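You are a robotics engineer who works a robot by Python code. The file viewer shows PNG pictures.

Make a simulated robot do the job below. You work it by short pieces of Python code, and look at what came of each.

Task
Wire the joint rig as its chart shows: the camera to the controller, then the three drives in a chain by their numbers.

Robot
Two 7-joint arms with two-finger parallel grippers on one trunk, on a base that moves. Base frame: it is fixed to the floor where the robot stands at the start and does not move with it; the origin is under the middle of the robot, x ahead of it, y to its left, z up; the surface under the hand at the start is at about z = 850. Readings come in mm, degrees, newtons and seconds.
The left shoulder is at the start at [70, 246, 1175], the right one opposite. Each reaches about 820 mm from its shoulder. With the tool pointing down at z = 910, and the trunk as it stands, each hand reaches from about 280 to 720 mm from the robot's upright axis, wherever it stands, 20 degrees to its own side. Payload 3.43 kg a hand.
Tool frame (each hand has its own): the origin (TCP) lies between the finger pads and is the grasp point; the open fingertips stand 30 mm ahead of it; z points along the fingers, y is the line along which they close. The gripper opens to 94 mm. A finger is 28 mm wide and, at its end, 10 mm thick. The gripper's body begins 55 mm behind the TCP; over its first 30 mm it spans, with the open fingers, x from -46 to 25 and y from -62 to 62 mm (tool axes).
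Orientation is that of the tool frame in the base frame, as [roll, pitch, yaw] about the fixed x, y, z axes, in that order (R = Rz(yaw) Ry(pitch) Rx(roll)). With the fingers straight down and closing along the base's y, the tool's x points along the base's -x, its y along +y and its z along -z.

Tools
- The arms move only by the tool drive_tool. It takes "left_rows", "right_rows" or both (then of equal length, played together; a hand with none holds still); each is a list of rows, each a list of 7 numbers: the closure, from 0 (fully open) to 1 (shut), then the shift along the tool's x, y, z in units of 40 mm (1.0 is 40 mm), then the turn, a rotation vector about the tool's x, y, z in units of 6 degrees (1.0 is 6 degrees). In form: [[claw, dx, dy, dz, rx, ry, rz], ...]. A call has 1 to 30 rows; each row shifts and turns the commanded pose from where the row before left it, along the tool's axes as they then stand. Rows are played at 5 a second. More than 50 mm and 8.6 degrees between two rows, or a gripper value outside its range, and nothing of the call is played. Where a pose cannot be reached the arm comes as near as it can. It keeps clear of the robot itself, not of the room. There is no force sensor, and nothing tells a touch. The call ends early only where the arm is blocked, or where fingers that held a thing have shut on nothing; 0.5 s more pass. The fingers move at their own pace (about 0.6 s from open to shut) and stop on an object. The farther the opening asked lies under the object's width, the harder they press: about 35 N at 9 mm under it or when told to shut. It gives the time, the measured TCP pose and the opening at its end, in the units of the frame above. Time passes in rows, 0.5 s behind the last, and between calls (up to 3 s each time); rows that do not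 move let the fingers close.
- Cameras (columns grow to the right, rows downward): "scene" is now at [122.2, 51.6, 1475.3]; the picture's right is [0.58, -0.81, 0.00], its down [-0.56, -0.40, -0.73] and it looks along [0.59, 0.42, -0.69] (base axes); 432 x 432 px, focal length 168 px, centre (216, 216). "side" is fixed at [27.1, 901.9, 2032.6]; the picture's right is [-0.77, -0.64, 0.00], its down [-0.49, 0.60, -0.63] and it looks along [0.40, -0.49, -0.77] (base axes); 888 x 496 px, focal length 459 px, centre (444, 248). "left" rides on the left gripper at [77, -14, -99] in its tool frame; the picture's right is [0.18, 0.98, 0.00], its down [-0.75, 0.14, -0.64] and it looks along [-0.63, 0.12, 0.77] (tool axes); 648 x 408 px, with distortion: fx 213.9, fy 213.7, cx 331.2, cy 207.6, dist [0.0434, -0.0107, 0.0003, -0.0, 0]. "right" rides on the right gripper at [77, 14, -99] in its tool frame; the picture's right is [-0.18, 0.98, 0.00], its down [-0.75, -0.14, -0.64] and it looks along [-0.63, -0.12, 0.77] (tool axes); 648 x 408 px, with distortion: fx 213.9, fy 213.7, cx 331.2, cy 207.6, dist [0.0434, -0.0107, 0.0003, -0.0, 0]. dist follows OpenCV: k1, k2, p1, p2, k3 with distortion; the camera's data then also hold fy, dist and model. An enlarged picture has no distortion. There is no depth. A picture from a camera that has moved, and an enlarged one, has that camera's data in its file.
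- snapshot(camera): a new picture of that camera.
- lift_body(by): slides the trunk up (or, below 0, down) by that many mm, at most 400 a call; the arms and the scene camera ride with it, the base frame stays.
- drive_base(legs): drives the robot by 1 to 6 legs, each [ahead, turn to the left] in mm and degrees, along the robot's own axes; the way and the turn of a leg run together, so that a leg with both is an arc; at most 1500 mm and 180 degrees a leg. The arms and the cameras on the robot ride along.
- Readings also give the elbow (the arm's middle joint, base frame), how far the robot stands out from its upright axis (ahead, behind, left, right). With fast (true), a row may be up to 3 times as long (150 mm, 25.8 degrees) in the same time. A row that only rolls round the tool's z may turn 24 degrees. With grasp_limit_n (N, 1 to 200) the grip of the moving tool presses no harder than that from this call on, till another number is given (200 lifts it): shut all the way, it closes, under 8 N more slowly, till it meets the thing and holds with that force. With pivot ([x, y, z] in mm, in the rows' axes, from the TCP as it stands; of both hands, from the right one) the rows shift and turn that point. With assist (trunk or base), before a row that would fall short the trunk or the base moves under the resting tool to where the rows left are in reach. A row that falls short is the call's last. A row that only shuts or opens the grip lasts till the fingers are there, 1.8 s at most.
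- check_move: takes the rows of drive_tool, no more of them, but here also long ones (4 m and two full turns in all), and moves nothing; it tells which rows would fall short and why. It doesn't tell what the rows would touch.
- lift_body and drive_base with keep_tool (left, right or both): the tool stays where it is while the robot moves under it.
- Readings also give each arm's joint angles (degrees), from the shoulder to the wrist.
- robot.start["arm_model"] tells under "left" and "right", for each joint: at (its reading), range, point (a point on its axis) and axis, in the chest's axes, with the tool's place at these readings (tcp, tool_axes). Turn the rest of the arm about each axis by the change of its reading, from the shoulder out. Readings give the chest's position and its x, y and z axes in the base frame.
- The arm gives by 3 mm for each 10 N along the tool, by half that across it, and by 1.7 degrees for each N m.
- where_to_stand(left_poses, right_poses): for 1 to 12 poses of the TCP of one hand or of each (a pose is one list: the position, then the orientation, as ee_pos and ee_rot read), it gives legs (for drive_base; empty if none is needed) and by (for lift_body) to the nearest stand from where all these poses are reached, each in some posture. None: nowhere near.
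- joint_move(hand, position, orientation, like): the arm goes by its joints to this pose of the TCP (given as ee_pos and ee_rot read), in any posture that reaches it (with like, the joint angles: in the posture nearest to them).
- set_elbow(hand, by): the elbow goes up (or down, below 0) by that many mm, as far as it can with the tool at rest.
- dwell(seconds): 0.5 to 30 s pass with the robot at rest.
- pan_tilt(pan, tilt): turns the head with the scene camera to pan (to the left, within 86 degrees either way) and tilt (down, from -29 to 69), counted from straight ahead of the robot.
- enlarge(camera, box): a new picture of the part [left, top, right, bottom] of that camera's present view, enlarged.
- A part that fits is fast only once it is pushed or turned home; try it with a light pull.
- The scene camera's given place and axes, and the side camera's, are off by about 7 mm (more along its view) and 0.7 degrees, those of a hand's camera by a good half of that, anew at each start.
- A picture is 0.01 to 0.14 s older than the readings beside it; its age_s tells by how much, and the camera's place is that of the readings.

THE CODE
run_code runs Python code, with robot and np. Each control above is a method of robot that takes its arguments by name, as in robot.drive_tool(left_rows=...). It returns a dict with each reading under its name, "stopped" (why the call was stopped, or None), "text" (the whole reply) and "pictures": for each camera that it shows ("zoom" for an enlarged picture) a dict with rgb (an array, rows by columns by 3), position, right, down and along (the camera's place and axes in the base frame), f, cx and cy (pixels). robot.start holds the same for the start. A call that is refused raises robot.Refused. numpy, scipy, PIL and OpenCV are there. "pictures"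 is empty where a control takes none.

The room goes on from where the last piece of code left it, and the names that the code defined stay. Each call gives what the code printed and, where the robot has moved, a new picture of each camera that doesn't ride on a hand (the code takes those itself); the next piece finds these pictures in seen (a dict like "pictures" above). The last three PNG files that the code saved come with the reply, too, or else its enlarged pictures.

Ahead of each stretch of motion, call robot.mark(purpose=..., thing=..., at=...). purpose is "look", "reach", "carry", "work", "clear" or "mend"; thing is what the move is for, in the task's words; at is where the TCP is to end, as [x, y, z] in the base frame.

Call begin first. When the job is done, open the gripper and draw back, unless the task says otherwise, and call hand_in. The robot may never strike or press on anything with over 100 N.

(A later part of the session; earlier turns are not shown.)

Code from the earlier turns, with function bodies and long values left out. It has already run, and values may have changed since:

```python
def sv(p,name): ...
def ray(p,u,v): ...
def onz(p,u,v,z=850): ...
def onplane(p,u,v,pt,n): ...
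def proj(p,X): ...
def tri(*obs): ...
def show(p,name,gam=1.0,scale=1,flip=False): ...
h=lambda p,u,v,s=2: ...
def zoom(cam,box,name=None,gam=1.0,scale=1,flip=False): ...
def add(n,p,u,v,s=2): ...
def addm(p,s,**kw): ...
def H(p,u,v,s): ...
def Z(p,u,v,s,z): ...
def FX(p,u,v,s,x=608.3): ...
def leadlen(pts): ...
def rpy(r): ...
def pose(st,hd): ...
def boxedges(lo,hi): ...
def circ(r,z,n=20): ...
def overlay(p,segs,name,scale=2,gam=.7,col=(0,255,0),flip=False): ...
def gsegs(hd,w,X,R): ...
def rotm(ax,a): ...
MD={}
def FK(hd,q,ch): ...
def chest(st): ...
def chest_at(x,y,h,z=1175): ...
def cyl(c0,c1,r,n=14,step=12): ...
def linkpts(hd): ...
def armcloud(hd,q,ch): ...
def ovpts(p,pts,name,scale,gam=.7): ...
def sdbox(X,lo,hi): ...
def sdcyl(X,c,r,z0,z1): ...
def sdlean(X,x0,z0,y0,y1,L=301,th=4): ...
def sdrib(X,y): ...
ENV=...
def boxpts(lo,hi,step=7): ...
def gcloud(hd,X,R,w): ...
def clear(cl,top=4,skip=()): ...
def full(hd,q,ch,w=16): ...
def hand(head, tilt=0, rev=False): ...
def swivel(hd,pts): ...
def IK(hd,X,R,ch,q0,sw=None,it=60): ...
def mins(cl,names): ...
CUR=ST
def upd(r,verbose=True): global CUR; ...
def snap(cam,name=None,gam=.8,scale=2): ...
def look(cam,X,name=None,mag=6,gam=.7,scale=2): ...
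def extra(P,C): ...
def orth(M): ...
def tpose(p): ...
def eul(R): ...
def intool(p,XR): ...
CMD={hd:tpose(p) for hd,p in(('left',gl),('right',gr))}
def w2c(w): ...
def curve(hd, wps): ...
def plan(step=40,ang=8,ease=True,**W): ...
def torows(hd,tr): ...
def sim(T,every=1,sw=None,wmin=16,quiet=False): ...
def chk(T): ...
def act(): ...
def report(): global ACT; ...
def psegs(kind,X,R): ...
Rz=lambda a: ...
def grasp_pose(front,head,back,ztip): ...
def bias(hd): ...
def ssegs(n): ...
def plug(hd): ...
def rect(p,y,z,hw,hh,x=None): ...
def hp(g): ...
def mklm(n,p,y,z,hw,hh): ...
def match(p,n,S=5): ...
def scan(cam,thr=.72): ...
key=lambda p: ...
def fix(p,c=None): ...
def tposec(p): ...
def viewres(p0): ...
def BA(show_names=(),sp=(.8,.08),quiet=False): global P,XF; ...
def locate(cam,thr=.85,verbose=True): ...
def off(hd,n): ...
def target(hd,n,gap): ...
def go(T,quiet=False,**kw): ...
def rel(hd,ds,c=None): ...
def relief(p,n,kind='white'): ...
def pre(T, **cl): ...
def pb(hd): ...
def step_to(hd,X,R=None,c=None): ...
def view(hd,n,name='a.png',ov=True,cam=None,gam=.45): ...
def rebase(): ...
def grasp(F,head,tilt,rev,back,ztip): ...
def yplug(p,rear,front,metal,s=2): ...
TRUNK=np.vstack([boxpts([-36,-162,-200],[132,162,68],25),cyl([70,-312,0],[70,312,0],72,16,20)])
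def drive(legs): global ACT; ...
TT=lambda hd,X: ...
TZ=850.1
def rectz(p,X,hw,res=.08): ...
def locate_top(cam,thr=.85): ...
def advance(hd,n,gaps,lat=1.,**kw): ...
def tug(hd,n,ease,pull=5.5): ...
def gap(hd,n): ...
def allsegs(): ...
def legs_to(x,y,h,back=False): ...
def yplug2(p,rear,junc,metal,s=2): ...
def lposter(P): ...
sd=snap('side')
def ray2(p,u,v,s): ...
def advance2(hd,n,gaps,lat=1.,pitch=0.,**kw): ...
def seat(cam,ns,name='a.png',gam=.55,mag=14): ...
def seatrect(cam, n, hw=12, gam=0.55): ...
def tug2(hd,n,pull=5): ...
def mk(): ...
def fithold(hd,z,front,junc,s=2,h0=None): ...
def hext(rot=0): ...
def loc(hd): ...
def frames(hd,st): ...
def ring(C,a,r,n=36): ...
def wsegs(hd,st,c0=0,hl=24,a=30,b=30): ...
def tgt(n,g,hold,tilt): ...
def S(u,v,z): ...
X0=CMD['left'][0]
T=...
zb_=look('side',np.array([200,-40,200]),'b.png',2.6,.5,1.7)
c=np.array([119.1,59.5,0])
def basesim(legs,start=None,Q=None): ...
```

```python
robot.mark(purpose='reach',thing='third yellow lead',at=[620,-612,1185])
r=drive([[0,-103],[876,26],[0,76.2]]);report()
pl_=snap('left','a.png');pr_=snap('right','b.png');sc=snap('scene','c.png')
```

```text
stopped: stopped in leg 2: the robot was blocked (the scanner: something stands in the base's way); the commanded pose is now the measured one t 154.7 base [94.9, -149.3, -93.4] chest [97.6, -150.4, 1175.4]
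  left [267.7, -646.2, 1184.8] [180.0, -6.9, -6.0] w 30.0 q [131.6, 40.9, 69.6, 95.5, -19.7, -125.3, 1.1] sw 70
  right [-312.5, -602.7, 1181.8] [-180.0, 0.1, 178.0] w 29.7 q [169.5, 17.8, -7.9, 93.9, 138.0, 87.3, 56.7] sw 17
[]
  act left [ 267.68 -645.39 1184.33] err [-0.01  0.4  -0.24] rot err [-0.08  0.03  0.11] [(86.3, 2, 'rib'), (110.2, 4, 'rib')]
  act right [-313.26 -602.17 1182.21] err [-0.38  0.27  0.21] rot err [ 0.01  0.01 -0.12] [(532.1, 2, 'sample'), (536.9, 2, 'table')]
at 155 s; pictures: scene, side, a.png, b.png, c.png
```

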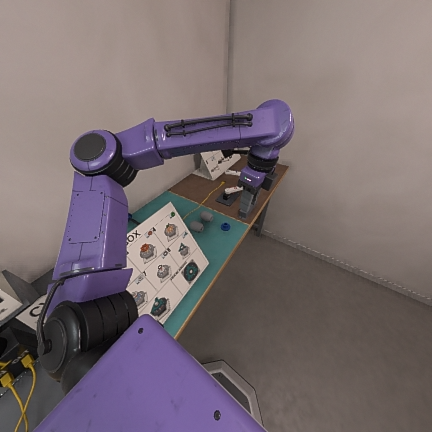

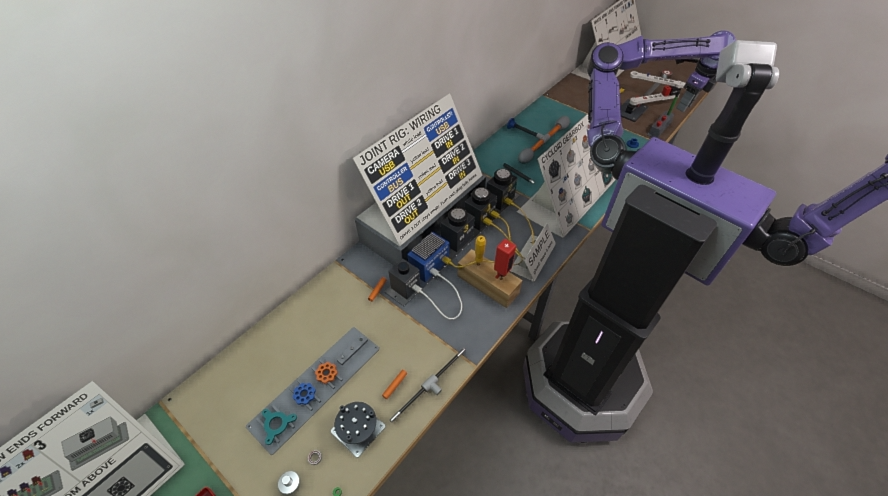

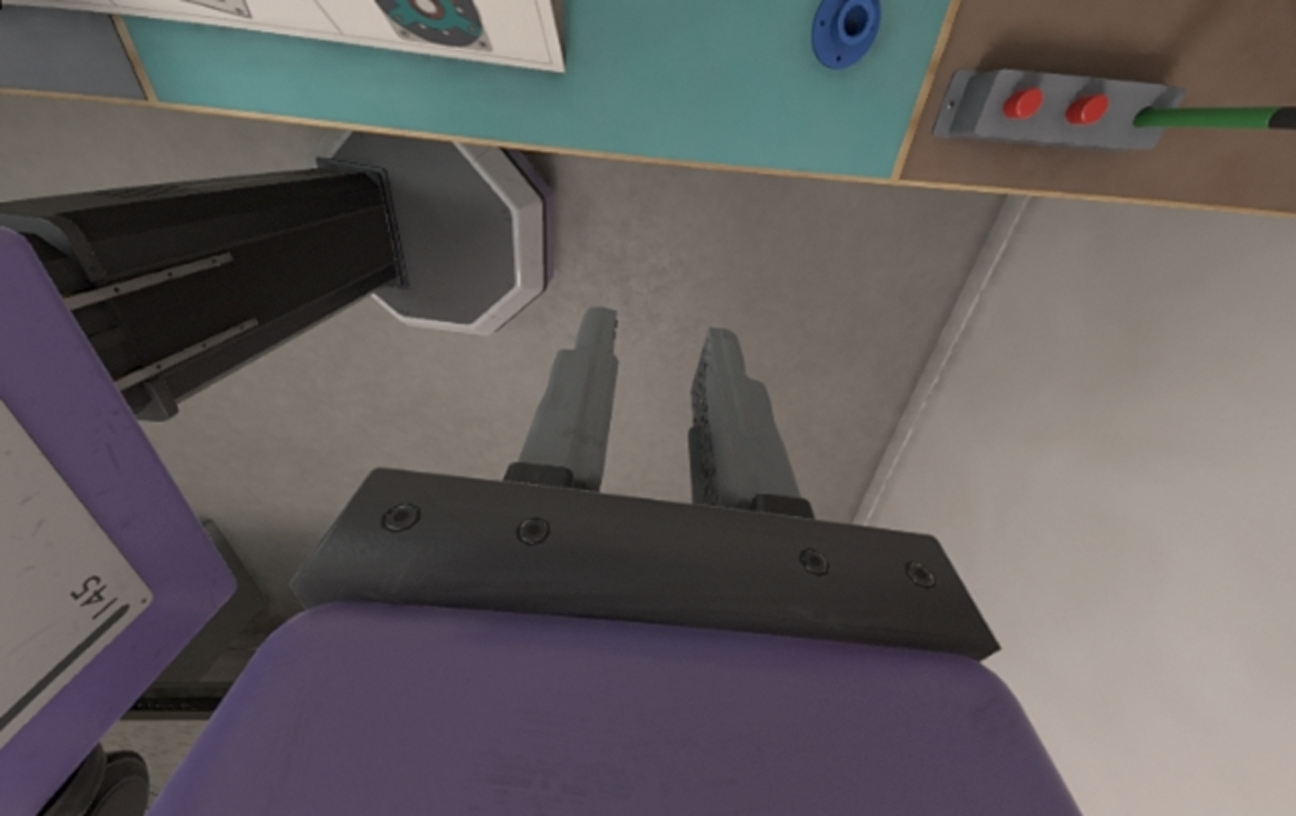

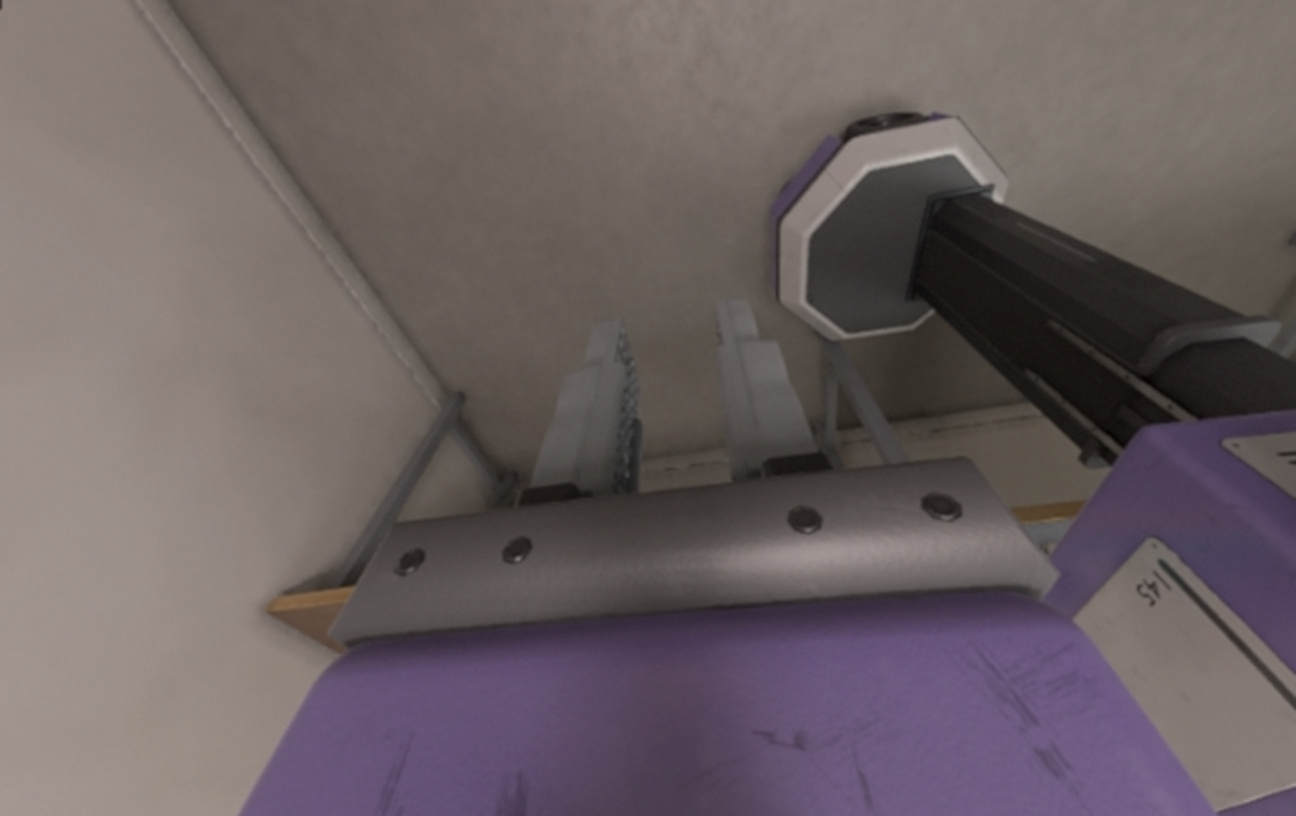

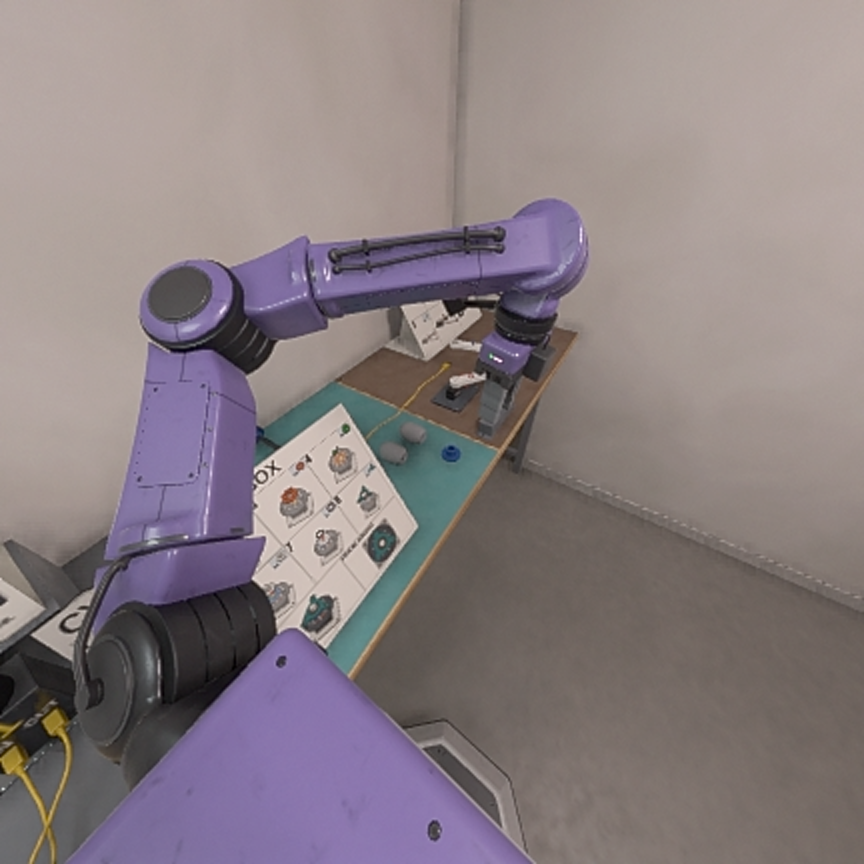

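```python
z=look('right',np.array([370,-230,80]),'a.png',5,.55,1.5)
z=look('side',np.array([370,-230,80]),'b.png',5,.45,1.2)
zs3=look('scene',np.array([570,-950,880]),'c.png',4,.7,2.5)
print(r['text'])
for L in ([[0,-21],[692,55],[0,59.4]],): basesim(L)
```

```text
time: 154.7
left_ee_pos: [267.7, -646.2, 1184.8]
left_ee_rot: [180.0, -6.9, -6.0]
left_gripper_width: 30.0
left_joint angles: [131.6, 40.9, 69.6, 95.5, -19.7, -125.3, 1.1]
left_elbow: [498.3, -425.8, 1321.8]
right_ee_pos: [-312.5, -602.7, 1181.8]
right_ee_rot: [-180.0, 0.1, 178.0]
right_gripper_width: 29.7
right_joint angles: [169.5, 17.8, -7.9, 93.9, 138.0, 87.3, 56.7]
right_elbow: [-246.8, -278.7, 1439.0]
trunk travel left (down, up): [-756.0, 84.0]
robot x, y, heading: [94.9, -149.3, -93.4]
stands out: [539.0, 272.0, 491.0, 489.0]
chest position: [97.6, -150.4, 1175.4]
chest axes: [[-0.0551, -0.9985, -0.0002], [0.9985, -0.0551, 0.0], [0.0, -0.0001, 1.0]]
head pan, tilt: [35.5, 43.4]
stopped in leg 2: the robot was blocked (the scanner: something stands in the base's way); the commanded pose is now the measured one
end 134 -815 0.0 [(43, ('base', -229)), (47, ('base', -270)), (74.4, ('trunk', 'link2')), (77.4, ('left', 'rib')), (91.9, ('left', 'poster')), (99.2, ('trunk', 'sample')), (102.3, ('trunk', 'poster')), (102.3, ('trunk', 'rib')), (105.6, ('right', 'wall'))]
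at 155 s; pictures: a.png, b.png, c.png
```

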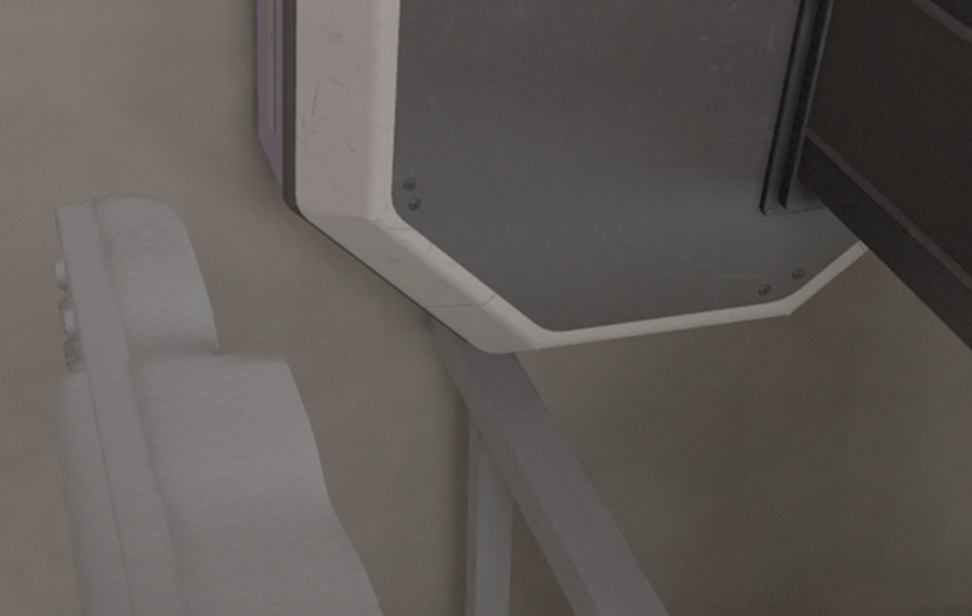

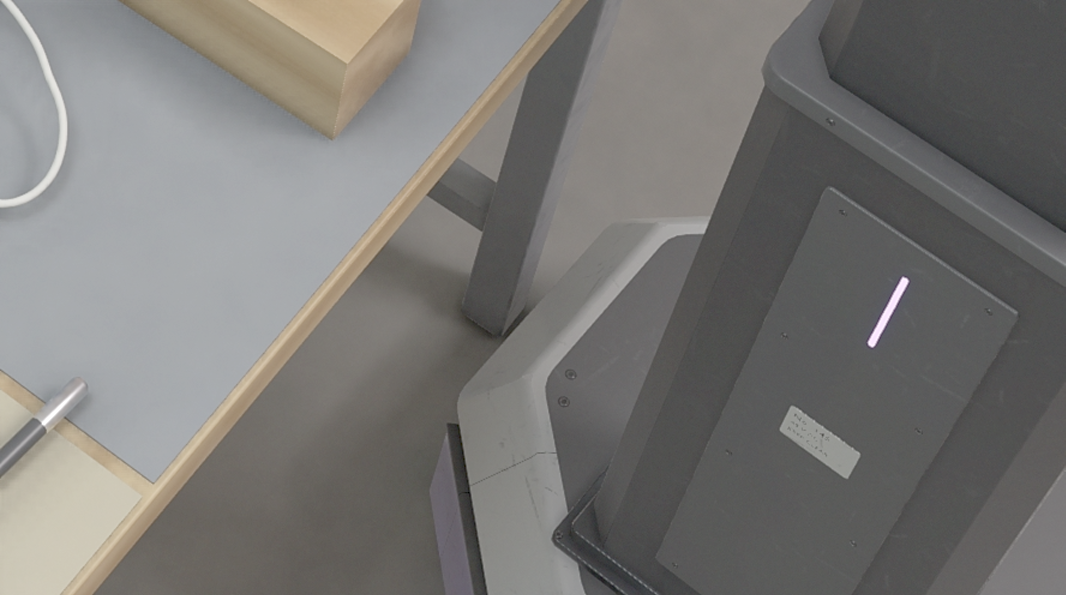

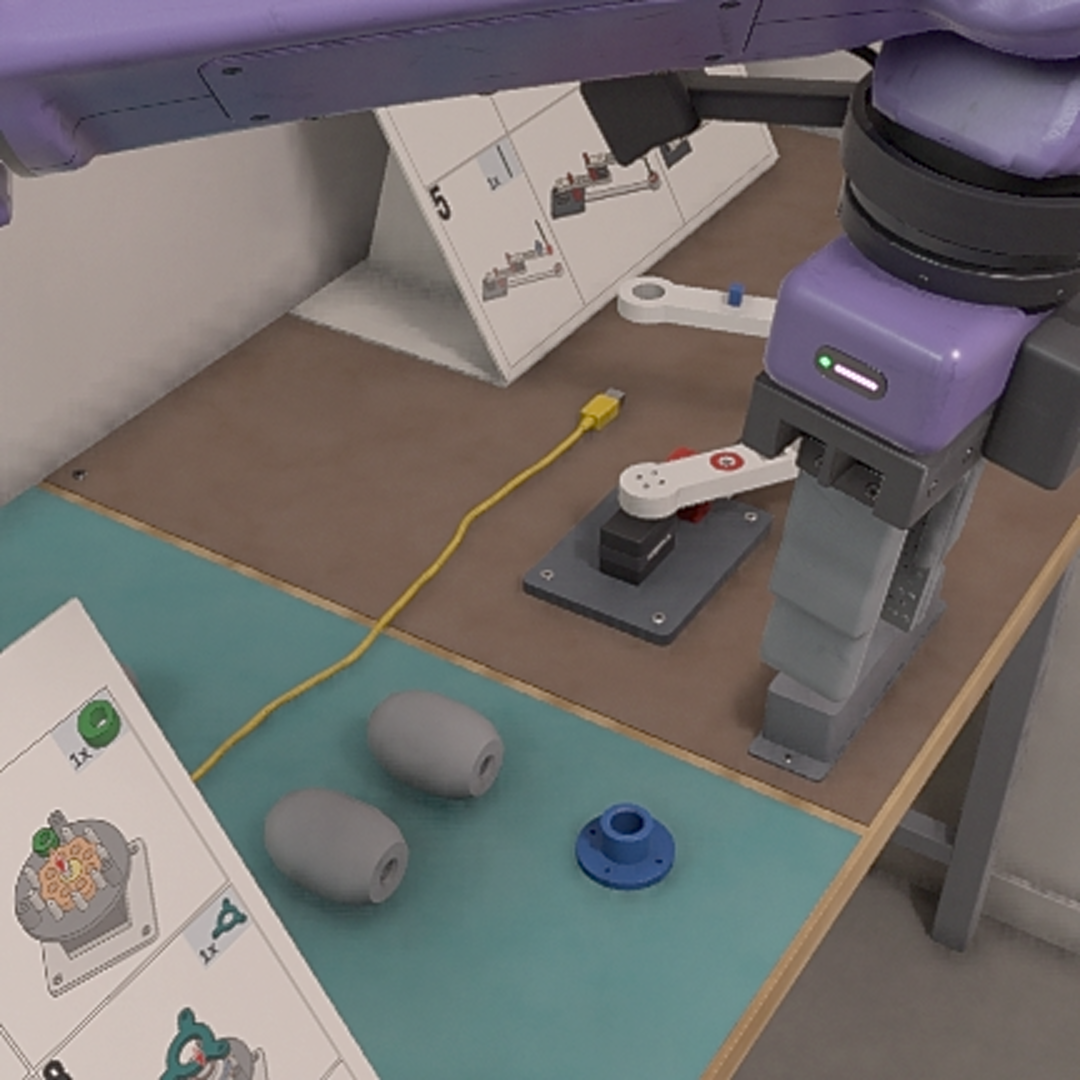

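```python
zr=look('right',np.array([370,-230,80]),None,5);zz=look('side',np.array([370,-230,80]),None,5)
def pl3(p,a,b,s):
    o,d1=ray(*H(p,*a,s));o,d2=ray(*H(p,*b,s));n=np.cross(d1,d2);return n/np.linalg.norm(n),o
n1,o1=pl3(zr,(516,353),(668,615),1.5);n2,o2=pl3(zz,(497,337),(604,0),1.2)
for z_ in(0,180,400): print(np.linalg.solve(np.array([n1,n2,[0,0,1]]),[n1@o1,n2@o2,z_]))
print('base corners',Z(zz,611,224,1.2,180),Z(zz,458,398,1.2,180),Z(zr,482,351,1.5,180))
print('link end',tri(H(zs3,648,291,2.5),H(sd,1269,147,2)),'plug',tri(H(zs3,600,410,2.5),H(sd,1243,181,2)))
for n,u,v,z_ in[('plug',600,410,858),('cable',465,522,852),('cable',355,657,852),('cable',195,777,852),('egg1',436,742,875),('egg1 end',370,722,875),('egg2',336,845,875),('egg2 end',266,822,875),('poster top',76,597,1114)]: print(n,Z(zs3,u,v,2.5,z_))
```

```text
[ 387.86 -223.78    0.  ]
[ 387.13 -224.87  180.  ]
[ 386.23 -226.21  400.  ]
base corners [ 341.31 -265.96  180.  ] [351.4  -65.42 180.  ] [ 344.94 -266.51  180.  ]
link end (array([  589.67, -1106.29,   963.5 ]), [0.31, 0.31]) plug (array([  621.69, -1106.9 ,   867.14]), [0.41, 0.41])
plug [  628.4  -1118.82   858.  ]
cable [ 639.03 -971.67  852.  ]
cable [ 619.58 -830.92  852.  ]
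cable [ 632.79 -707.8   852.  ]
egg1 [ 525.83 -778.36  875.  ]
egg1 end [ 563.91 -772.39  875.  ]
egg2 [ 525.5  -692.34  875.  ]
egg2 end [ 564.21 -686.24  875.  ]
poster top [ 520.24 -570.36 1114.  ]
at 155 s; pictures: 1611_zoom.png, 1613_zoom.png
```

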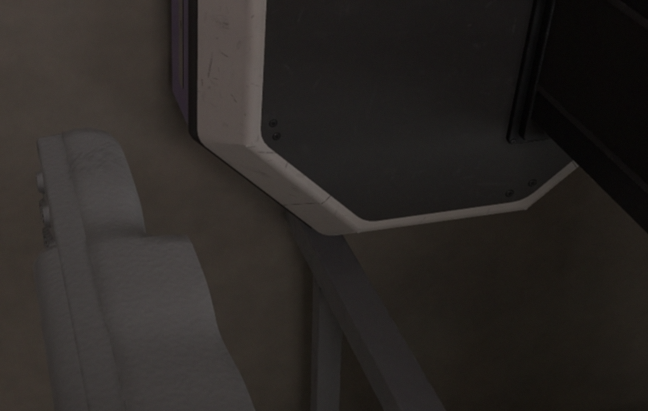

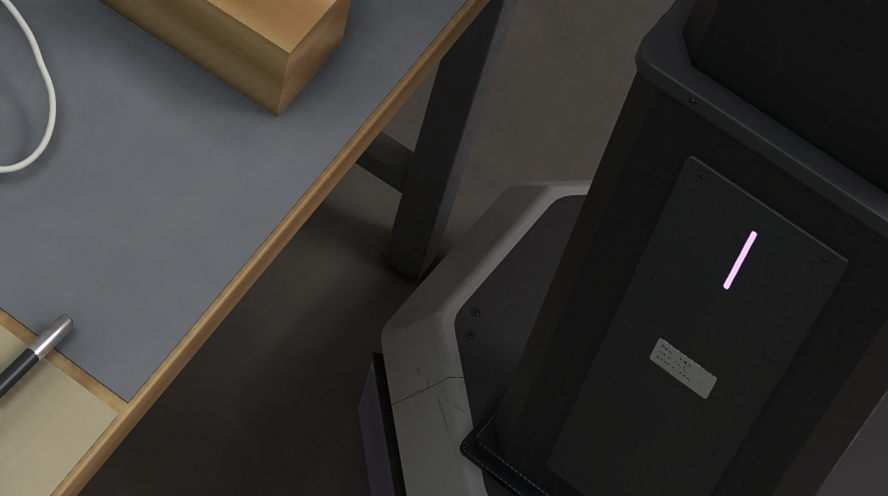

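```python
L=[[0,-26],[698,64],[0,55.4]];basesim(L)
robot.mark(purpose='reach',thing='third yellow lead',at=[620,-612,1185])
r=drive(L);report()
pl_=snap('left','a.png');pr_=snap('right','b.png');sc=snap('scene','c.png')
```

```text
end 128 -812 -0.0 [(37, ('base', -229)), (48, ('base', -270)), (80.4, ('trunk', 'link2')), (81.9, ('left', 'rib')), (86.2, ('left', 'poster')), (99.3, ('trunk', 'sample')), (102.6, ('trunk', 'poster')), (102.6, ('trunk', 'rib')), (108.7, ('right', 'wall'))]
stopped: stopped in leg 1: the robot was blocked (the scanner: something stands in the base's way); the commanded pose is now the measured one t 156.9 base [98.4, -149.9, -94.0] chest [97.7, -150.4, 1175.4]
  left [262.1, -648.7, 1184.0] [180.0, -6.9, -6.6] w 30.0 q [131.6, 40.9, 69.6, 95.5, -19.7, -125.3, 1.1] sw 70
  right [-318.6, -597.3, 1181.6] [179.9, 0.1, 177.3] w 29.7 q [169.5, 17.8, -7.9, 93.9, 138.0, 87.3, 56.7] sw 17
[]
  act left [ 262.5  -646.69 1183.39] err [ 0.2   1.01 -0.3 ] rot err [-0.07 -0.02  0.03] [(83.2, 2, 'rib'), (114.0, 4, 'rib')]
  act right [-319.99 -598.2  1182.32] err [-0.69 -0.45  0.36] rot err [-0.04  0.04 -0.11] [(532.1, 2, 'sample'), (537.5, 2, 'table')]
at 157 s; pictures: scene, side, a.png, b.png, c.png
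```

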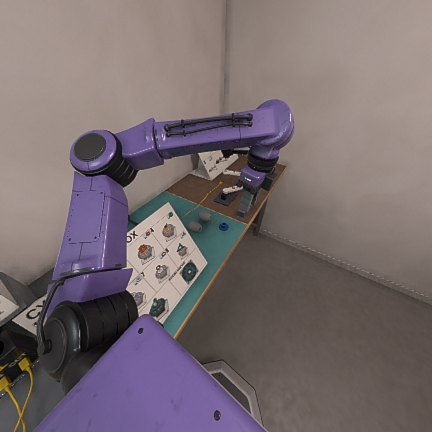

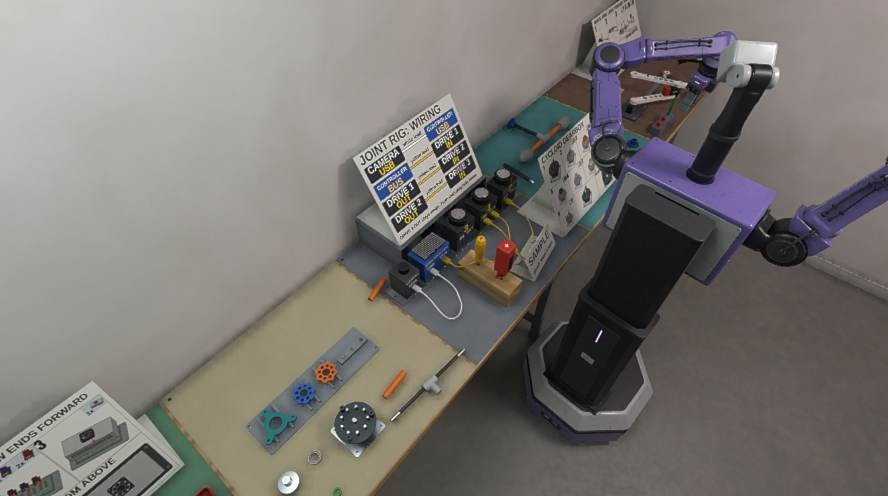

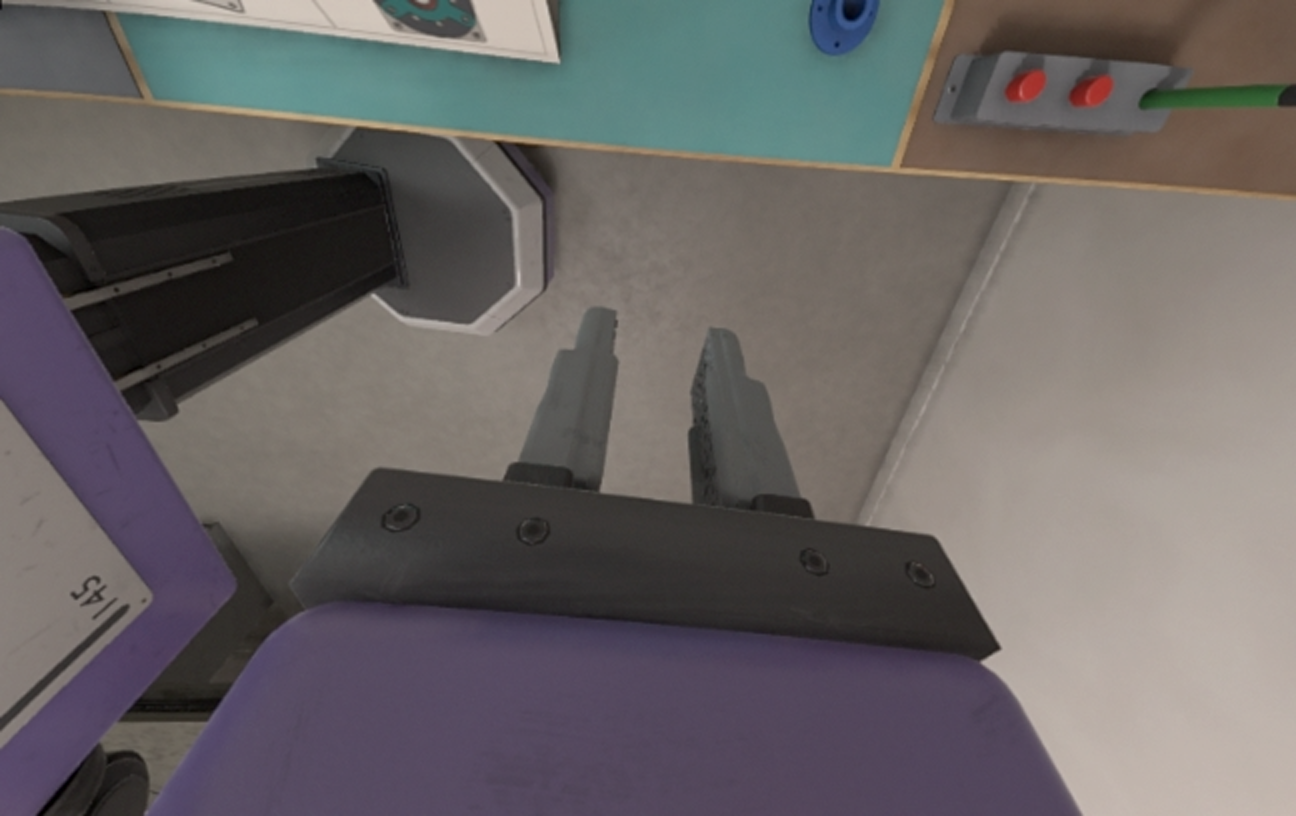

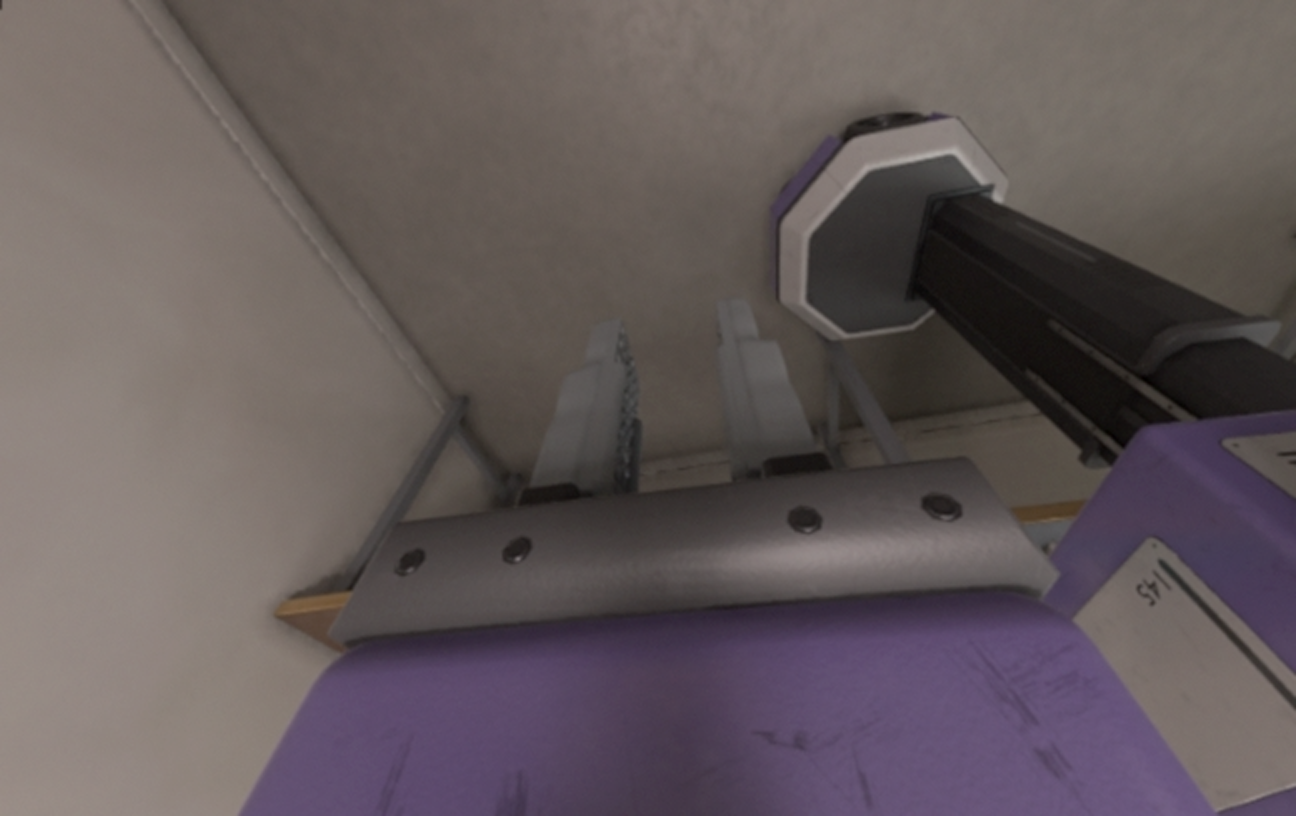

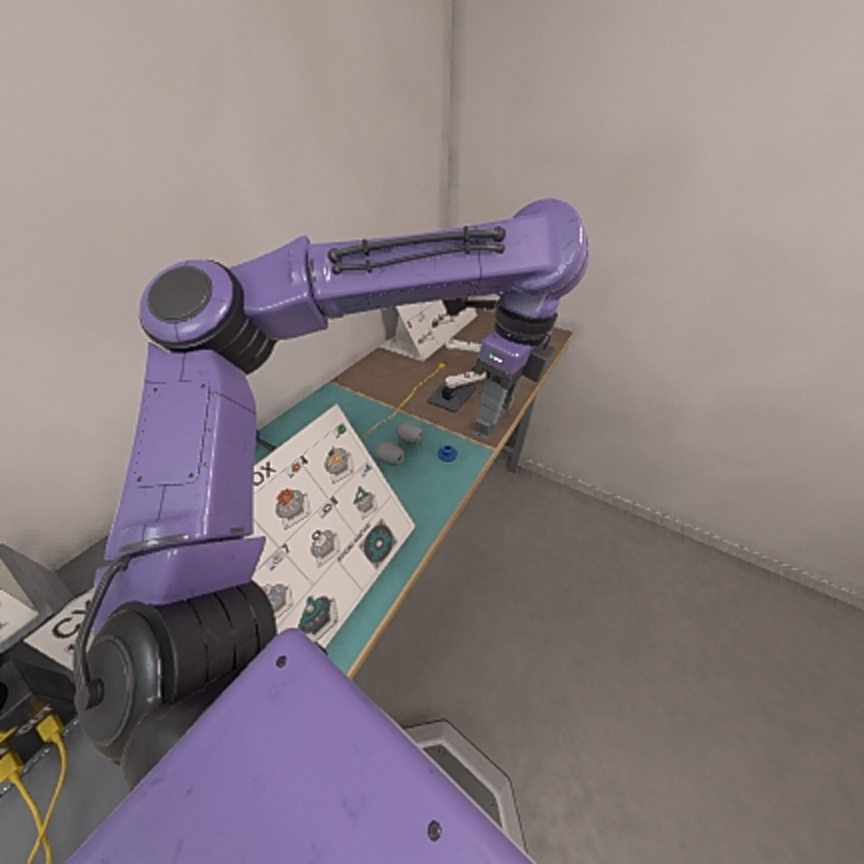

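```python
print(TRUNK.min(0),TRUNK.max(0))
c=np.array([119.1,59.5,0])
for z_ in(200,220): print(z_,Z(zb_,766,670,1.7,z_)-c,Z(zb_,900,768,1.7,z_)-c,Z(zb_,803,678,1.7,z_+15)-c,Z(zb_,880,730,1.7,z_+15)-c, 'top plate',Z(zb_,645,340,1.7,z_)-c,Z(zb_,556,463,1.7,z_)-c)
for hw in(75,90,105): print(hw,[np.round(onplane(*H(zb_,u,v,1.7),c+[0,hw,0],[0,1,0])-c) for u,v in[(957,372),(1112,468),(1375,62)]])
```

```text
[ -36. -312. -200.] [141.95 312.    71.95]
200 [-47.69  97.02 200.  ] [-178.82   95.4   200.  ] [-76.57  88.45 215.  ] [-149.84   84.58  215.  ] top plate [ 208.64 -104.48  200.  ] [204.22  56.71 200.  ]
220 [-48.22 105.19 220.  ] [-177.92  103.58  220.  ] [-76.78  96.78 235.  ] [-149.25   92.95  235.  ] top plate [205.31 -94.11 220.  ] [200.94  65.32 220.  ]
75 [array([-60.,  75., 767.]), array([-169.,   75.,  771.]), array([-153.,   75., 1220.])]
90 [array([-61.,  90., 791.]), array([-168.,   90.,  796.]), array([-152.,   90., 1236.])]
105 [array([-62., 105., 816.]), array([-167.,  105.,  821.]), array([-150.,  105., 1252.])]
at 157 s; pictures: none, as the robot has not moved
```

```python
L=[[-120,0],[0,-24],[818,58],[0,60]];basesim(L)
robot.mark(purpose='mend',thing='base round the table leg, to the third yellow lead',at=[620,-612,1185])
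r=drive(L);report()
pl_=snap('left','a.png');pr_=snap('right','b.png');sc=snap('scene','c.png')
```

```text
end 120 -814 -0.0 [(41, ('base', -229)), (44, ('base', -270)), (80.7, ('left', 'poster')), (80.9, ('left', 'rib')), (88.3, ('trunk', 'sample')), (88.3, ('trunk', 'link2')), (93.6, ('trunk', 'rib')), (93.7, ('trunk', 'poster')), (106.7, ('right', 'wall'))]
stopped: None t 166.3 base [118.2, -830.6, -1.2] chest [119.2, -832.6, 1175.4]
  left [609.2, -645.5, 1184.0] [179.9, -6.9, 85.8] w 30.0 q [131.8, 40.8, 69.3, 95.6, -19.7, -125.1, 0.9] sw 70
  right [584.9, -1228.0, 1182.2] [-179.9, 0.1, -90.2] w 29.7 q [169.5, 18.0, -7.8, 93.8, 137.8, 87.4, 56.8] sw 18
[]
  act left [ 610.12 -646.87 1184.81] err [ 0.46 -0.69  0.41] rot err [ 0.07 -0.06  0.09] [(92.2, 'fing', 'poster'), (108.6, 4, 'rib')]
  act right [  584.43 -1228.45  1183.58] err [-0.23 -0.23  0.69] rot err [ 0.08 -0.02 -0.08] [(177.5, 'fing', 'link'), (201.9, 2, 'link2')]
at 166 s; pictures: scene, side, a.png, b.png, c.png
```

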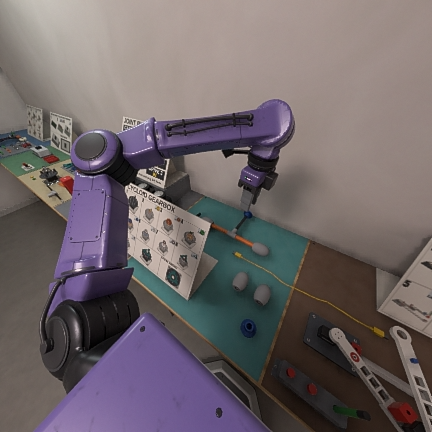

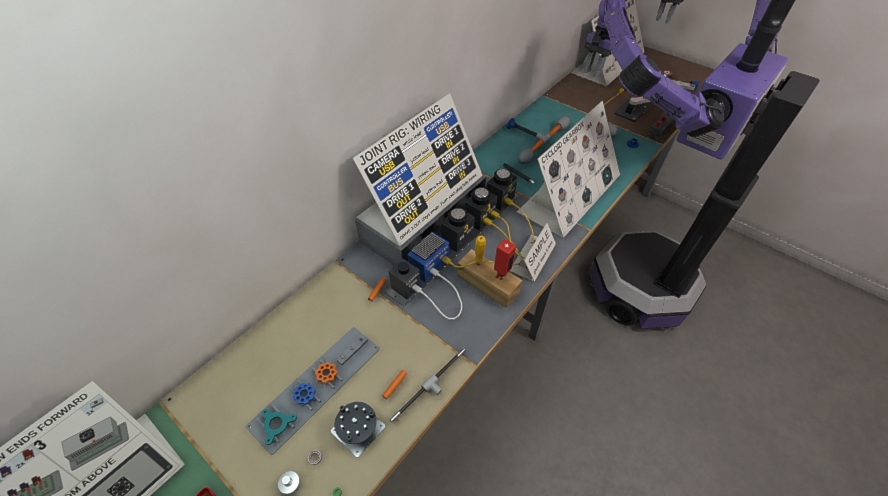

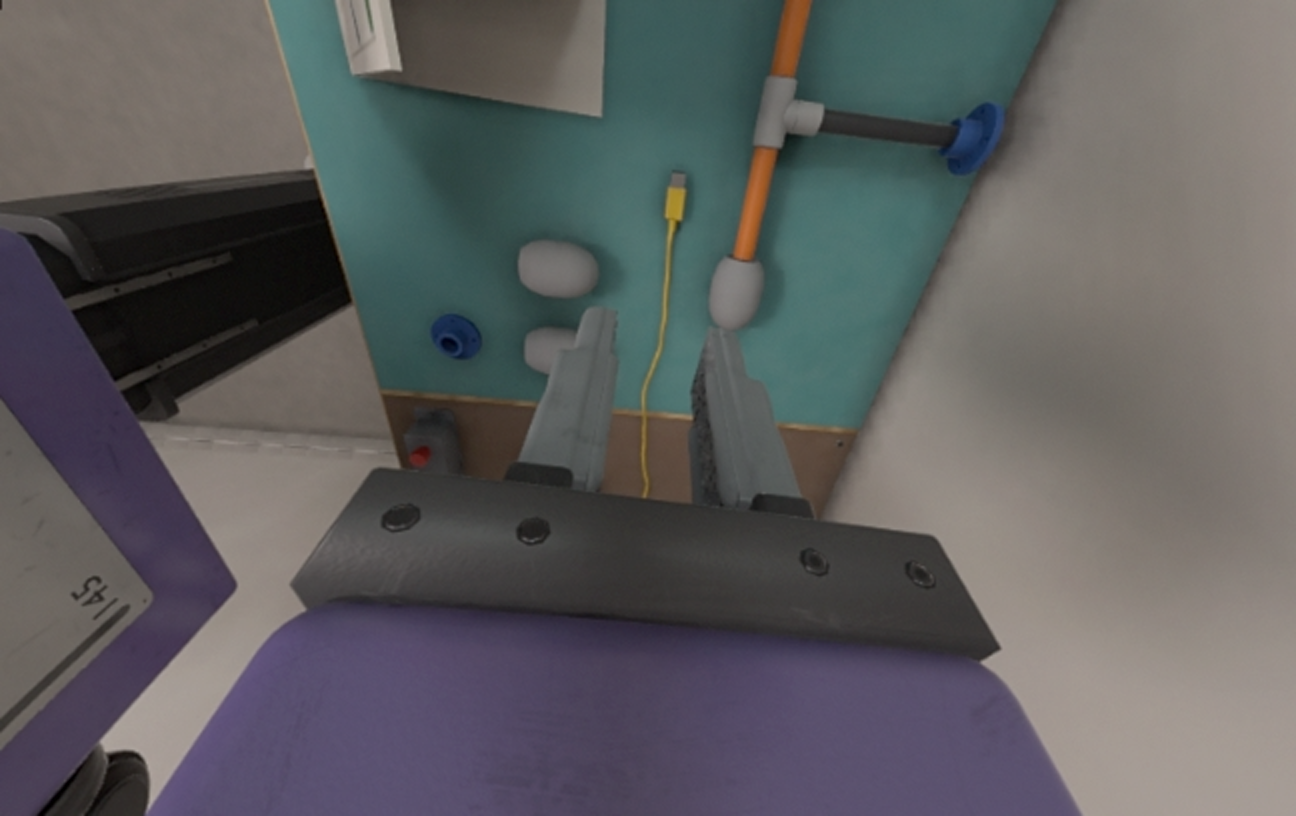

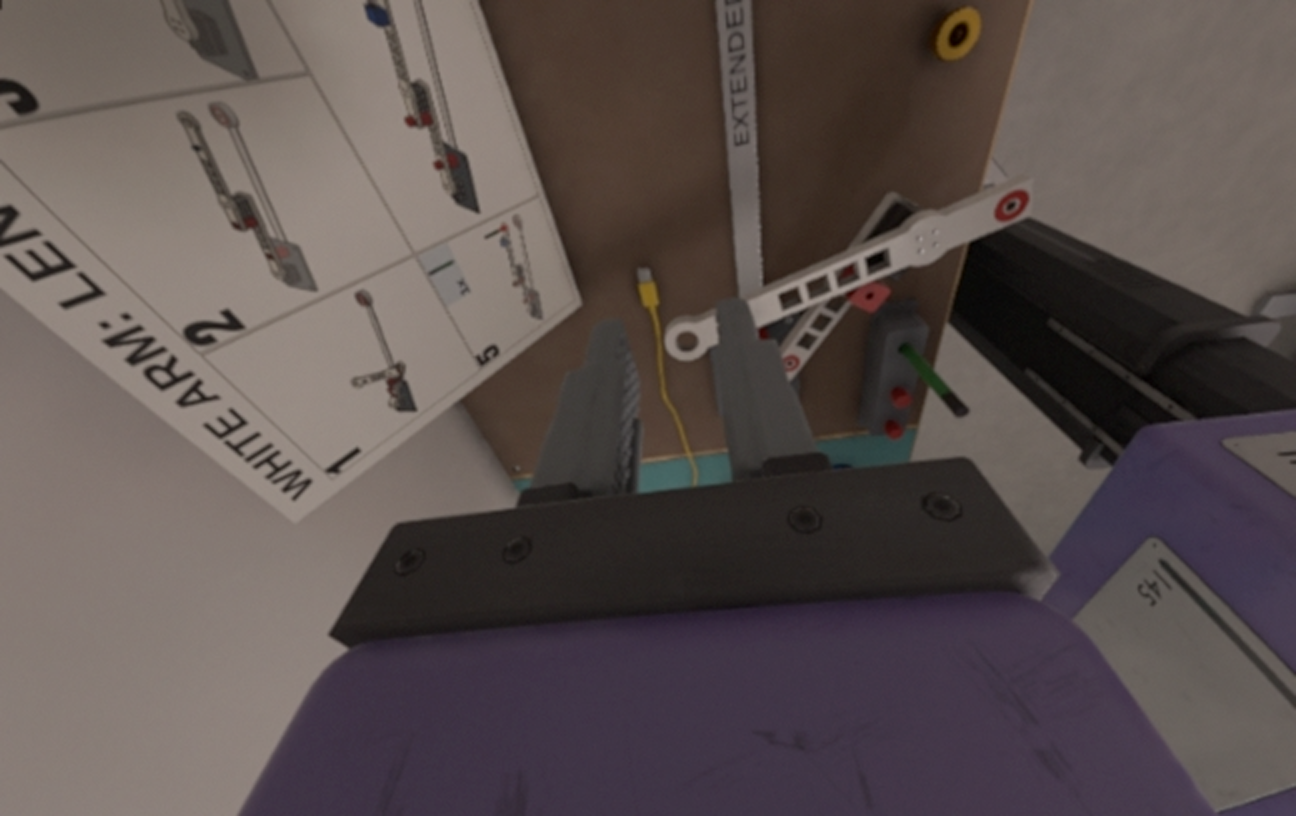

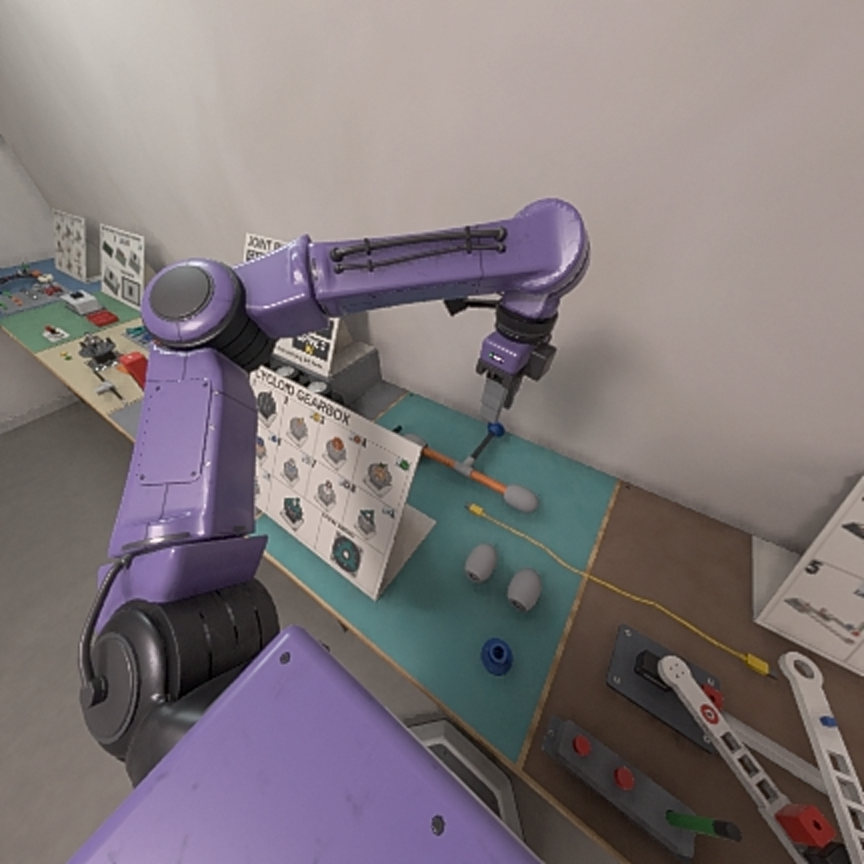

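```python
Xp=Z(pl_,676,200,2,TZ+10);print(Xp)
l40=look('left',Xp,'a.png',9,.7,2)
print('link ring',tri(H(pr_,686,339,2),H(sc,800,665,2)),'pen top',tri(H(pr_,961,410,2),H(sc,733,832,2)),'link pivot',Z(sc,675,668,2,915))
print('poster corner',tri(H(pl_,400,69,2),H(sc,421,446,2)),'egg',tri(H(pl_,736,292,2),H(sc,521,498,2)),'egg2',tri(H(pl_,558,268,2),H(sc,480,563,2)))
print('far plug',tri(H(pr_,649,294,2),H(sc,758,664,2)),'far poster foot',tri(H(pr_,581,303,2),H(sc,757,622,2)))
```

```text
[ 631.26 -626.43  860.1 ]
link ring (array([  593.61, -1113.31,   957.16]), [1.97, 1.97]) pen top (array([  370.7 , -1024.75,   996.98]), [0.03, 0.03]) link pivot [ 522.77 -996.21  915.  ]
poster corner (array([ 520.51, -571.36, 1114.  ]), [1.1, 1.1]) egg (array([ 700.55, -698.93,  873.15]), [0.02, 0.02]) egg2 (array([ 525.43, -694.92,  869.99]), [1.1, 1.1])
far plug (array([  626.36, -1119.71,   863.48]), [0.74, 0.74]) far poster foot (array([  699.98, -1121.65,   859.62]), [0.99, 0.99])
at 166 s; pictures: a.png
```

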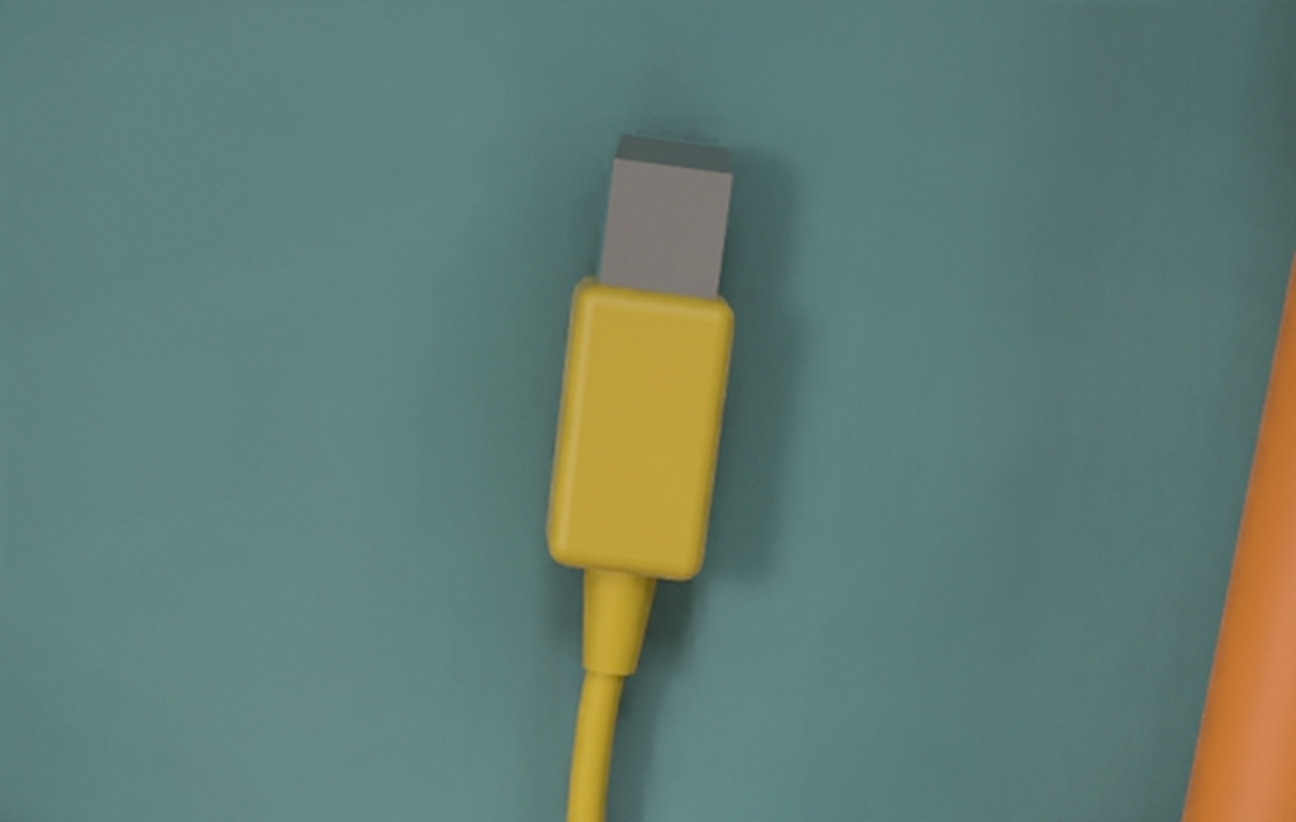

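```python
F,hdg=yplug2(l40,[(548,564),(700,582)],[(599,283),(717,296)],[(615,158),(733,174)])
ENV['link']=lambda P:sdbox(P,[340,-1210,935],[612,-1096,968])
ENV['link2']=lambda P:np.minimum(sdbox(P,[340,-1190,850],[545,-975,925]),sdbox(P,[360,-1035,850],[382,-1014,1002]))
ENV['dumb']=lambda P:sdbox(P,[675,-740,850],[900,-380,900])
ENV['eggs']=lambda P:sdbox(P,[485,-805,850],[565,-668,900])
XL,RL,hl=grasp(F,hdg,7,True,18.5,3);print(XL,hl)
T=plan(45,8,left=[(XL+[0,-8,150],RL,None),(XL+[0,0,40],RL,None),(XL+[0,0,5],RL,None)],right=[([610,-1130,1165],None,None),([628,-1030,1130],None,None),([632,-1000,1115],hand(-90,-2.5,True),None)])
sim(T)
```

```text
junc [ 630.5  -616.28  860.1 ] from metal [ 630.56 -616.21  860.1 ] from rear [ 630.55 -616.81  861.4 ] head 89.71259470854805 w 15.807539232132372 11.863412815274275 11.717654161309715
[ 630.39 -638.13  883.37] [18.36  0.   29.73]
 0 | l [ 614 -646 1159] e0 j7 1 sw 71 [(86.2, 'fing', 'poster'), (99.6, 4, 'rib')] | r [  589 -1214  1181] e0 j7 59 sw 17 [(183.2, 'fing', 'link'), (208.1, 2, 'link2')] | arms 402
 1 | l [ 622 -646 1117] e0 j7 -0 sw 72 [(87.4, 'fing', 'poster'), (87.5, 4, 'rib')] | r [  596 -1188  1177] e0 j7 62 sw 15 [(179.2, 'fing', 'link'), (207.5, 2, 'link2')] | arms 402
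 2 | l [ 628 -646 1075] e0 j7 -1 sw 73 [(76.2, 4, 'rib'), (79.4, 'body', 'poster')] | r [  603 -1160  1172] e0 j7 65 sw 14 [(173.8, 'fing', 'link'), (206.8, 2, 'link2')] | arms 402
 3 | l [ 630 -646 1032] e0 j7 -2 sw 73 [(64.7, 4, 'rib'), (77.7, 'cam', 'poster')] | r [  610 -1129  1165] e0 j7 69 sw 12 [(166.7, 'fing', 'link'), (203.5, 'fing', 'fposter')] | arms 372
 4 | l [ 630 -644  989] e0 j7 -3 sw 74 [(53.6, 4, 'rib'), (61.2, 'fing', 'dumb')] | r [  617 -1092  1154] e0 j7 73 sw 10 [(155.7, 'fing', 'link'), (192.4, 'fing', 'fposter')] | arms 338
 5 | l [ 630 -640  948] e0 j7 -5 sw 74 [(25.5, 'fing', 'dumb'), (36.1, 4, 'poster')] | r [  624 -1053  1139] e0 j7 78 sw 8 [(144.4, 'fing', 'link'), (186.4, 'fing', 'fposter')] | arms 306
 6 | l [ 630 -638  906] e0 j7 -6 sw 74 [(9.7, 4, 'poster'), (14.6, 'fing', 'dumb')] | r [  630 -1015  1123] e0 j7 82 sw 7 [(142.0, 'fing', 'link'), (178.3, 'fing', 'link2')] | arms 277
 7 | l [ 630 -638  888] e0 j7 -7 sw 74 [(-1.3, 4, 'poster'), (6.9, 'fing', 'table')] | r [  632 -1000  1115] e0 j7 83 sw 8 [(143.2, 'fing', 'link'), (171.0, 'fing', 'link2')] | arms 268
at 166 s; pictures: none, as the robot has not moved
```

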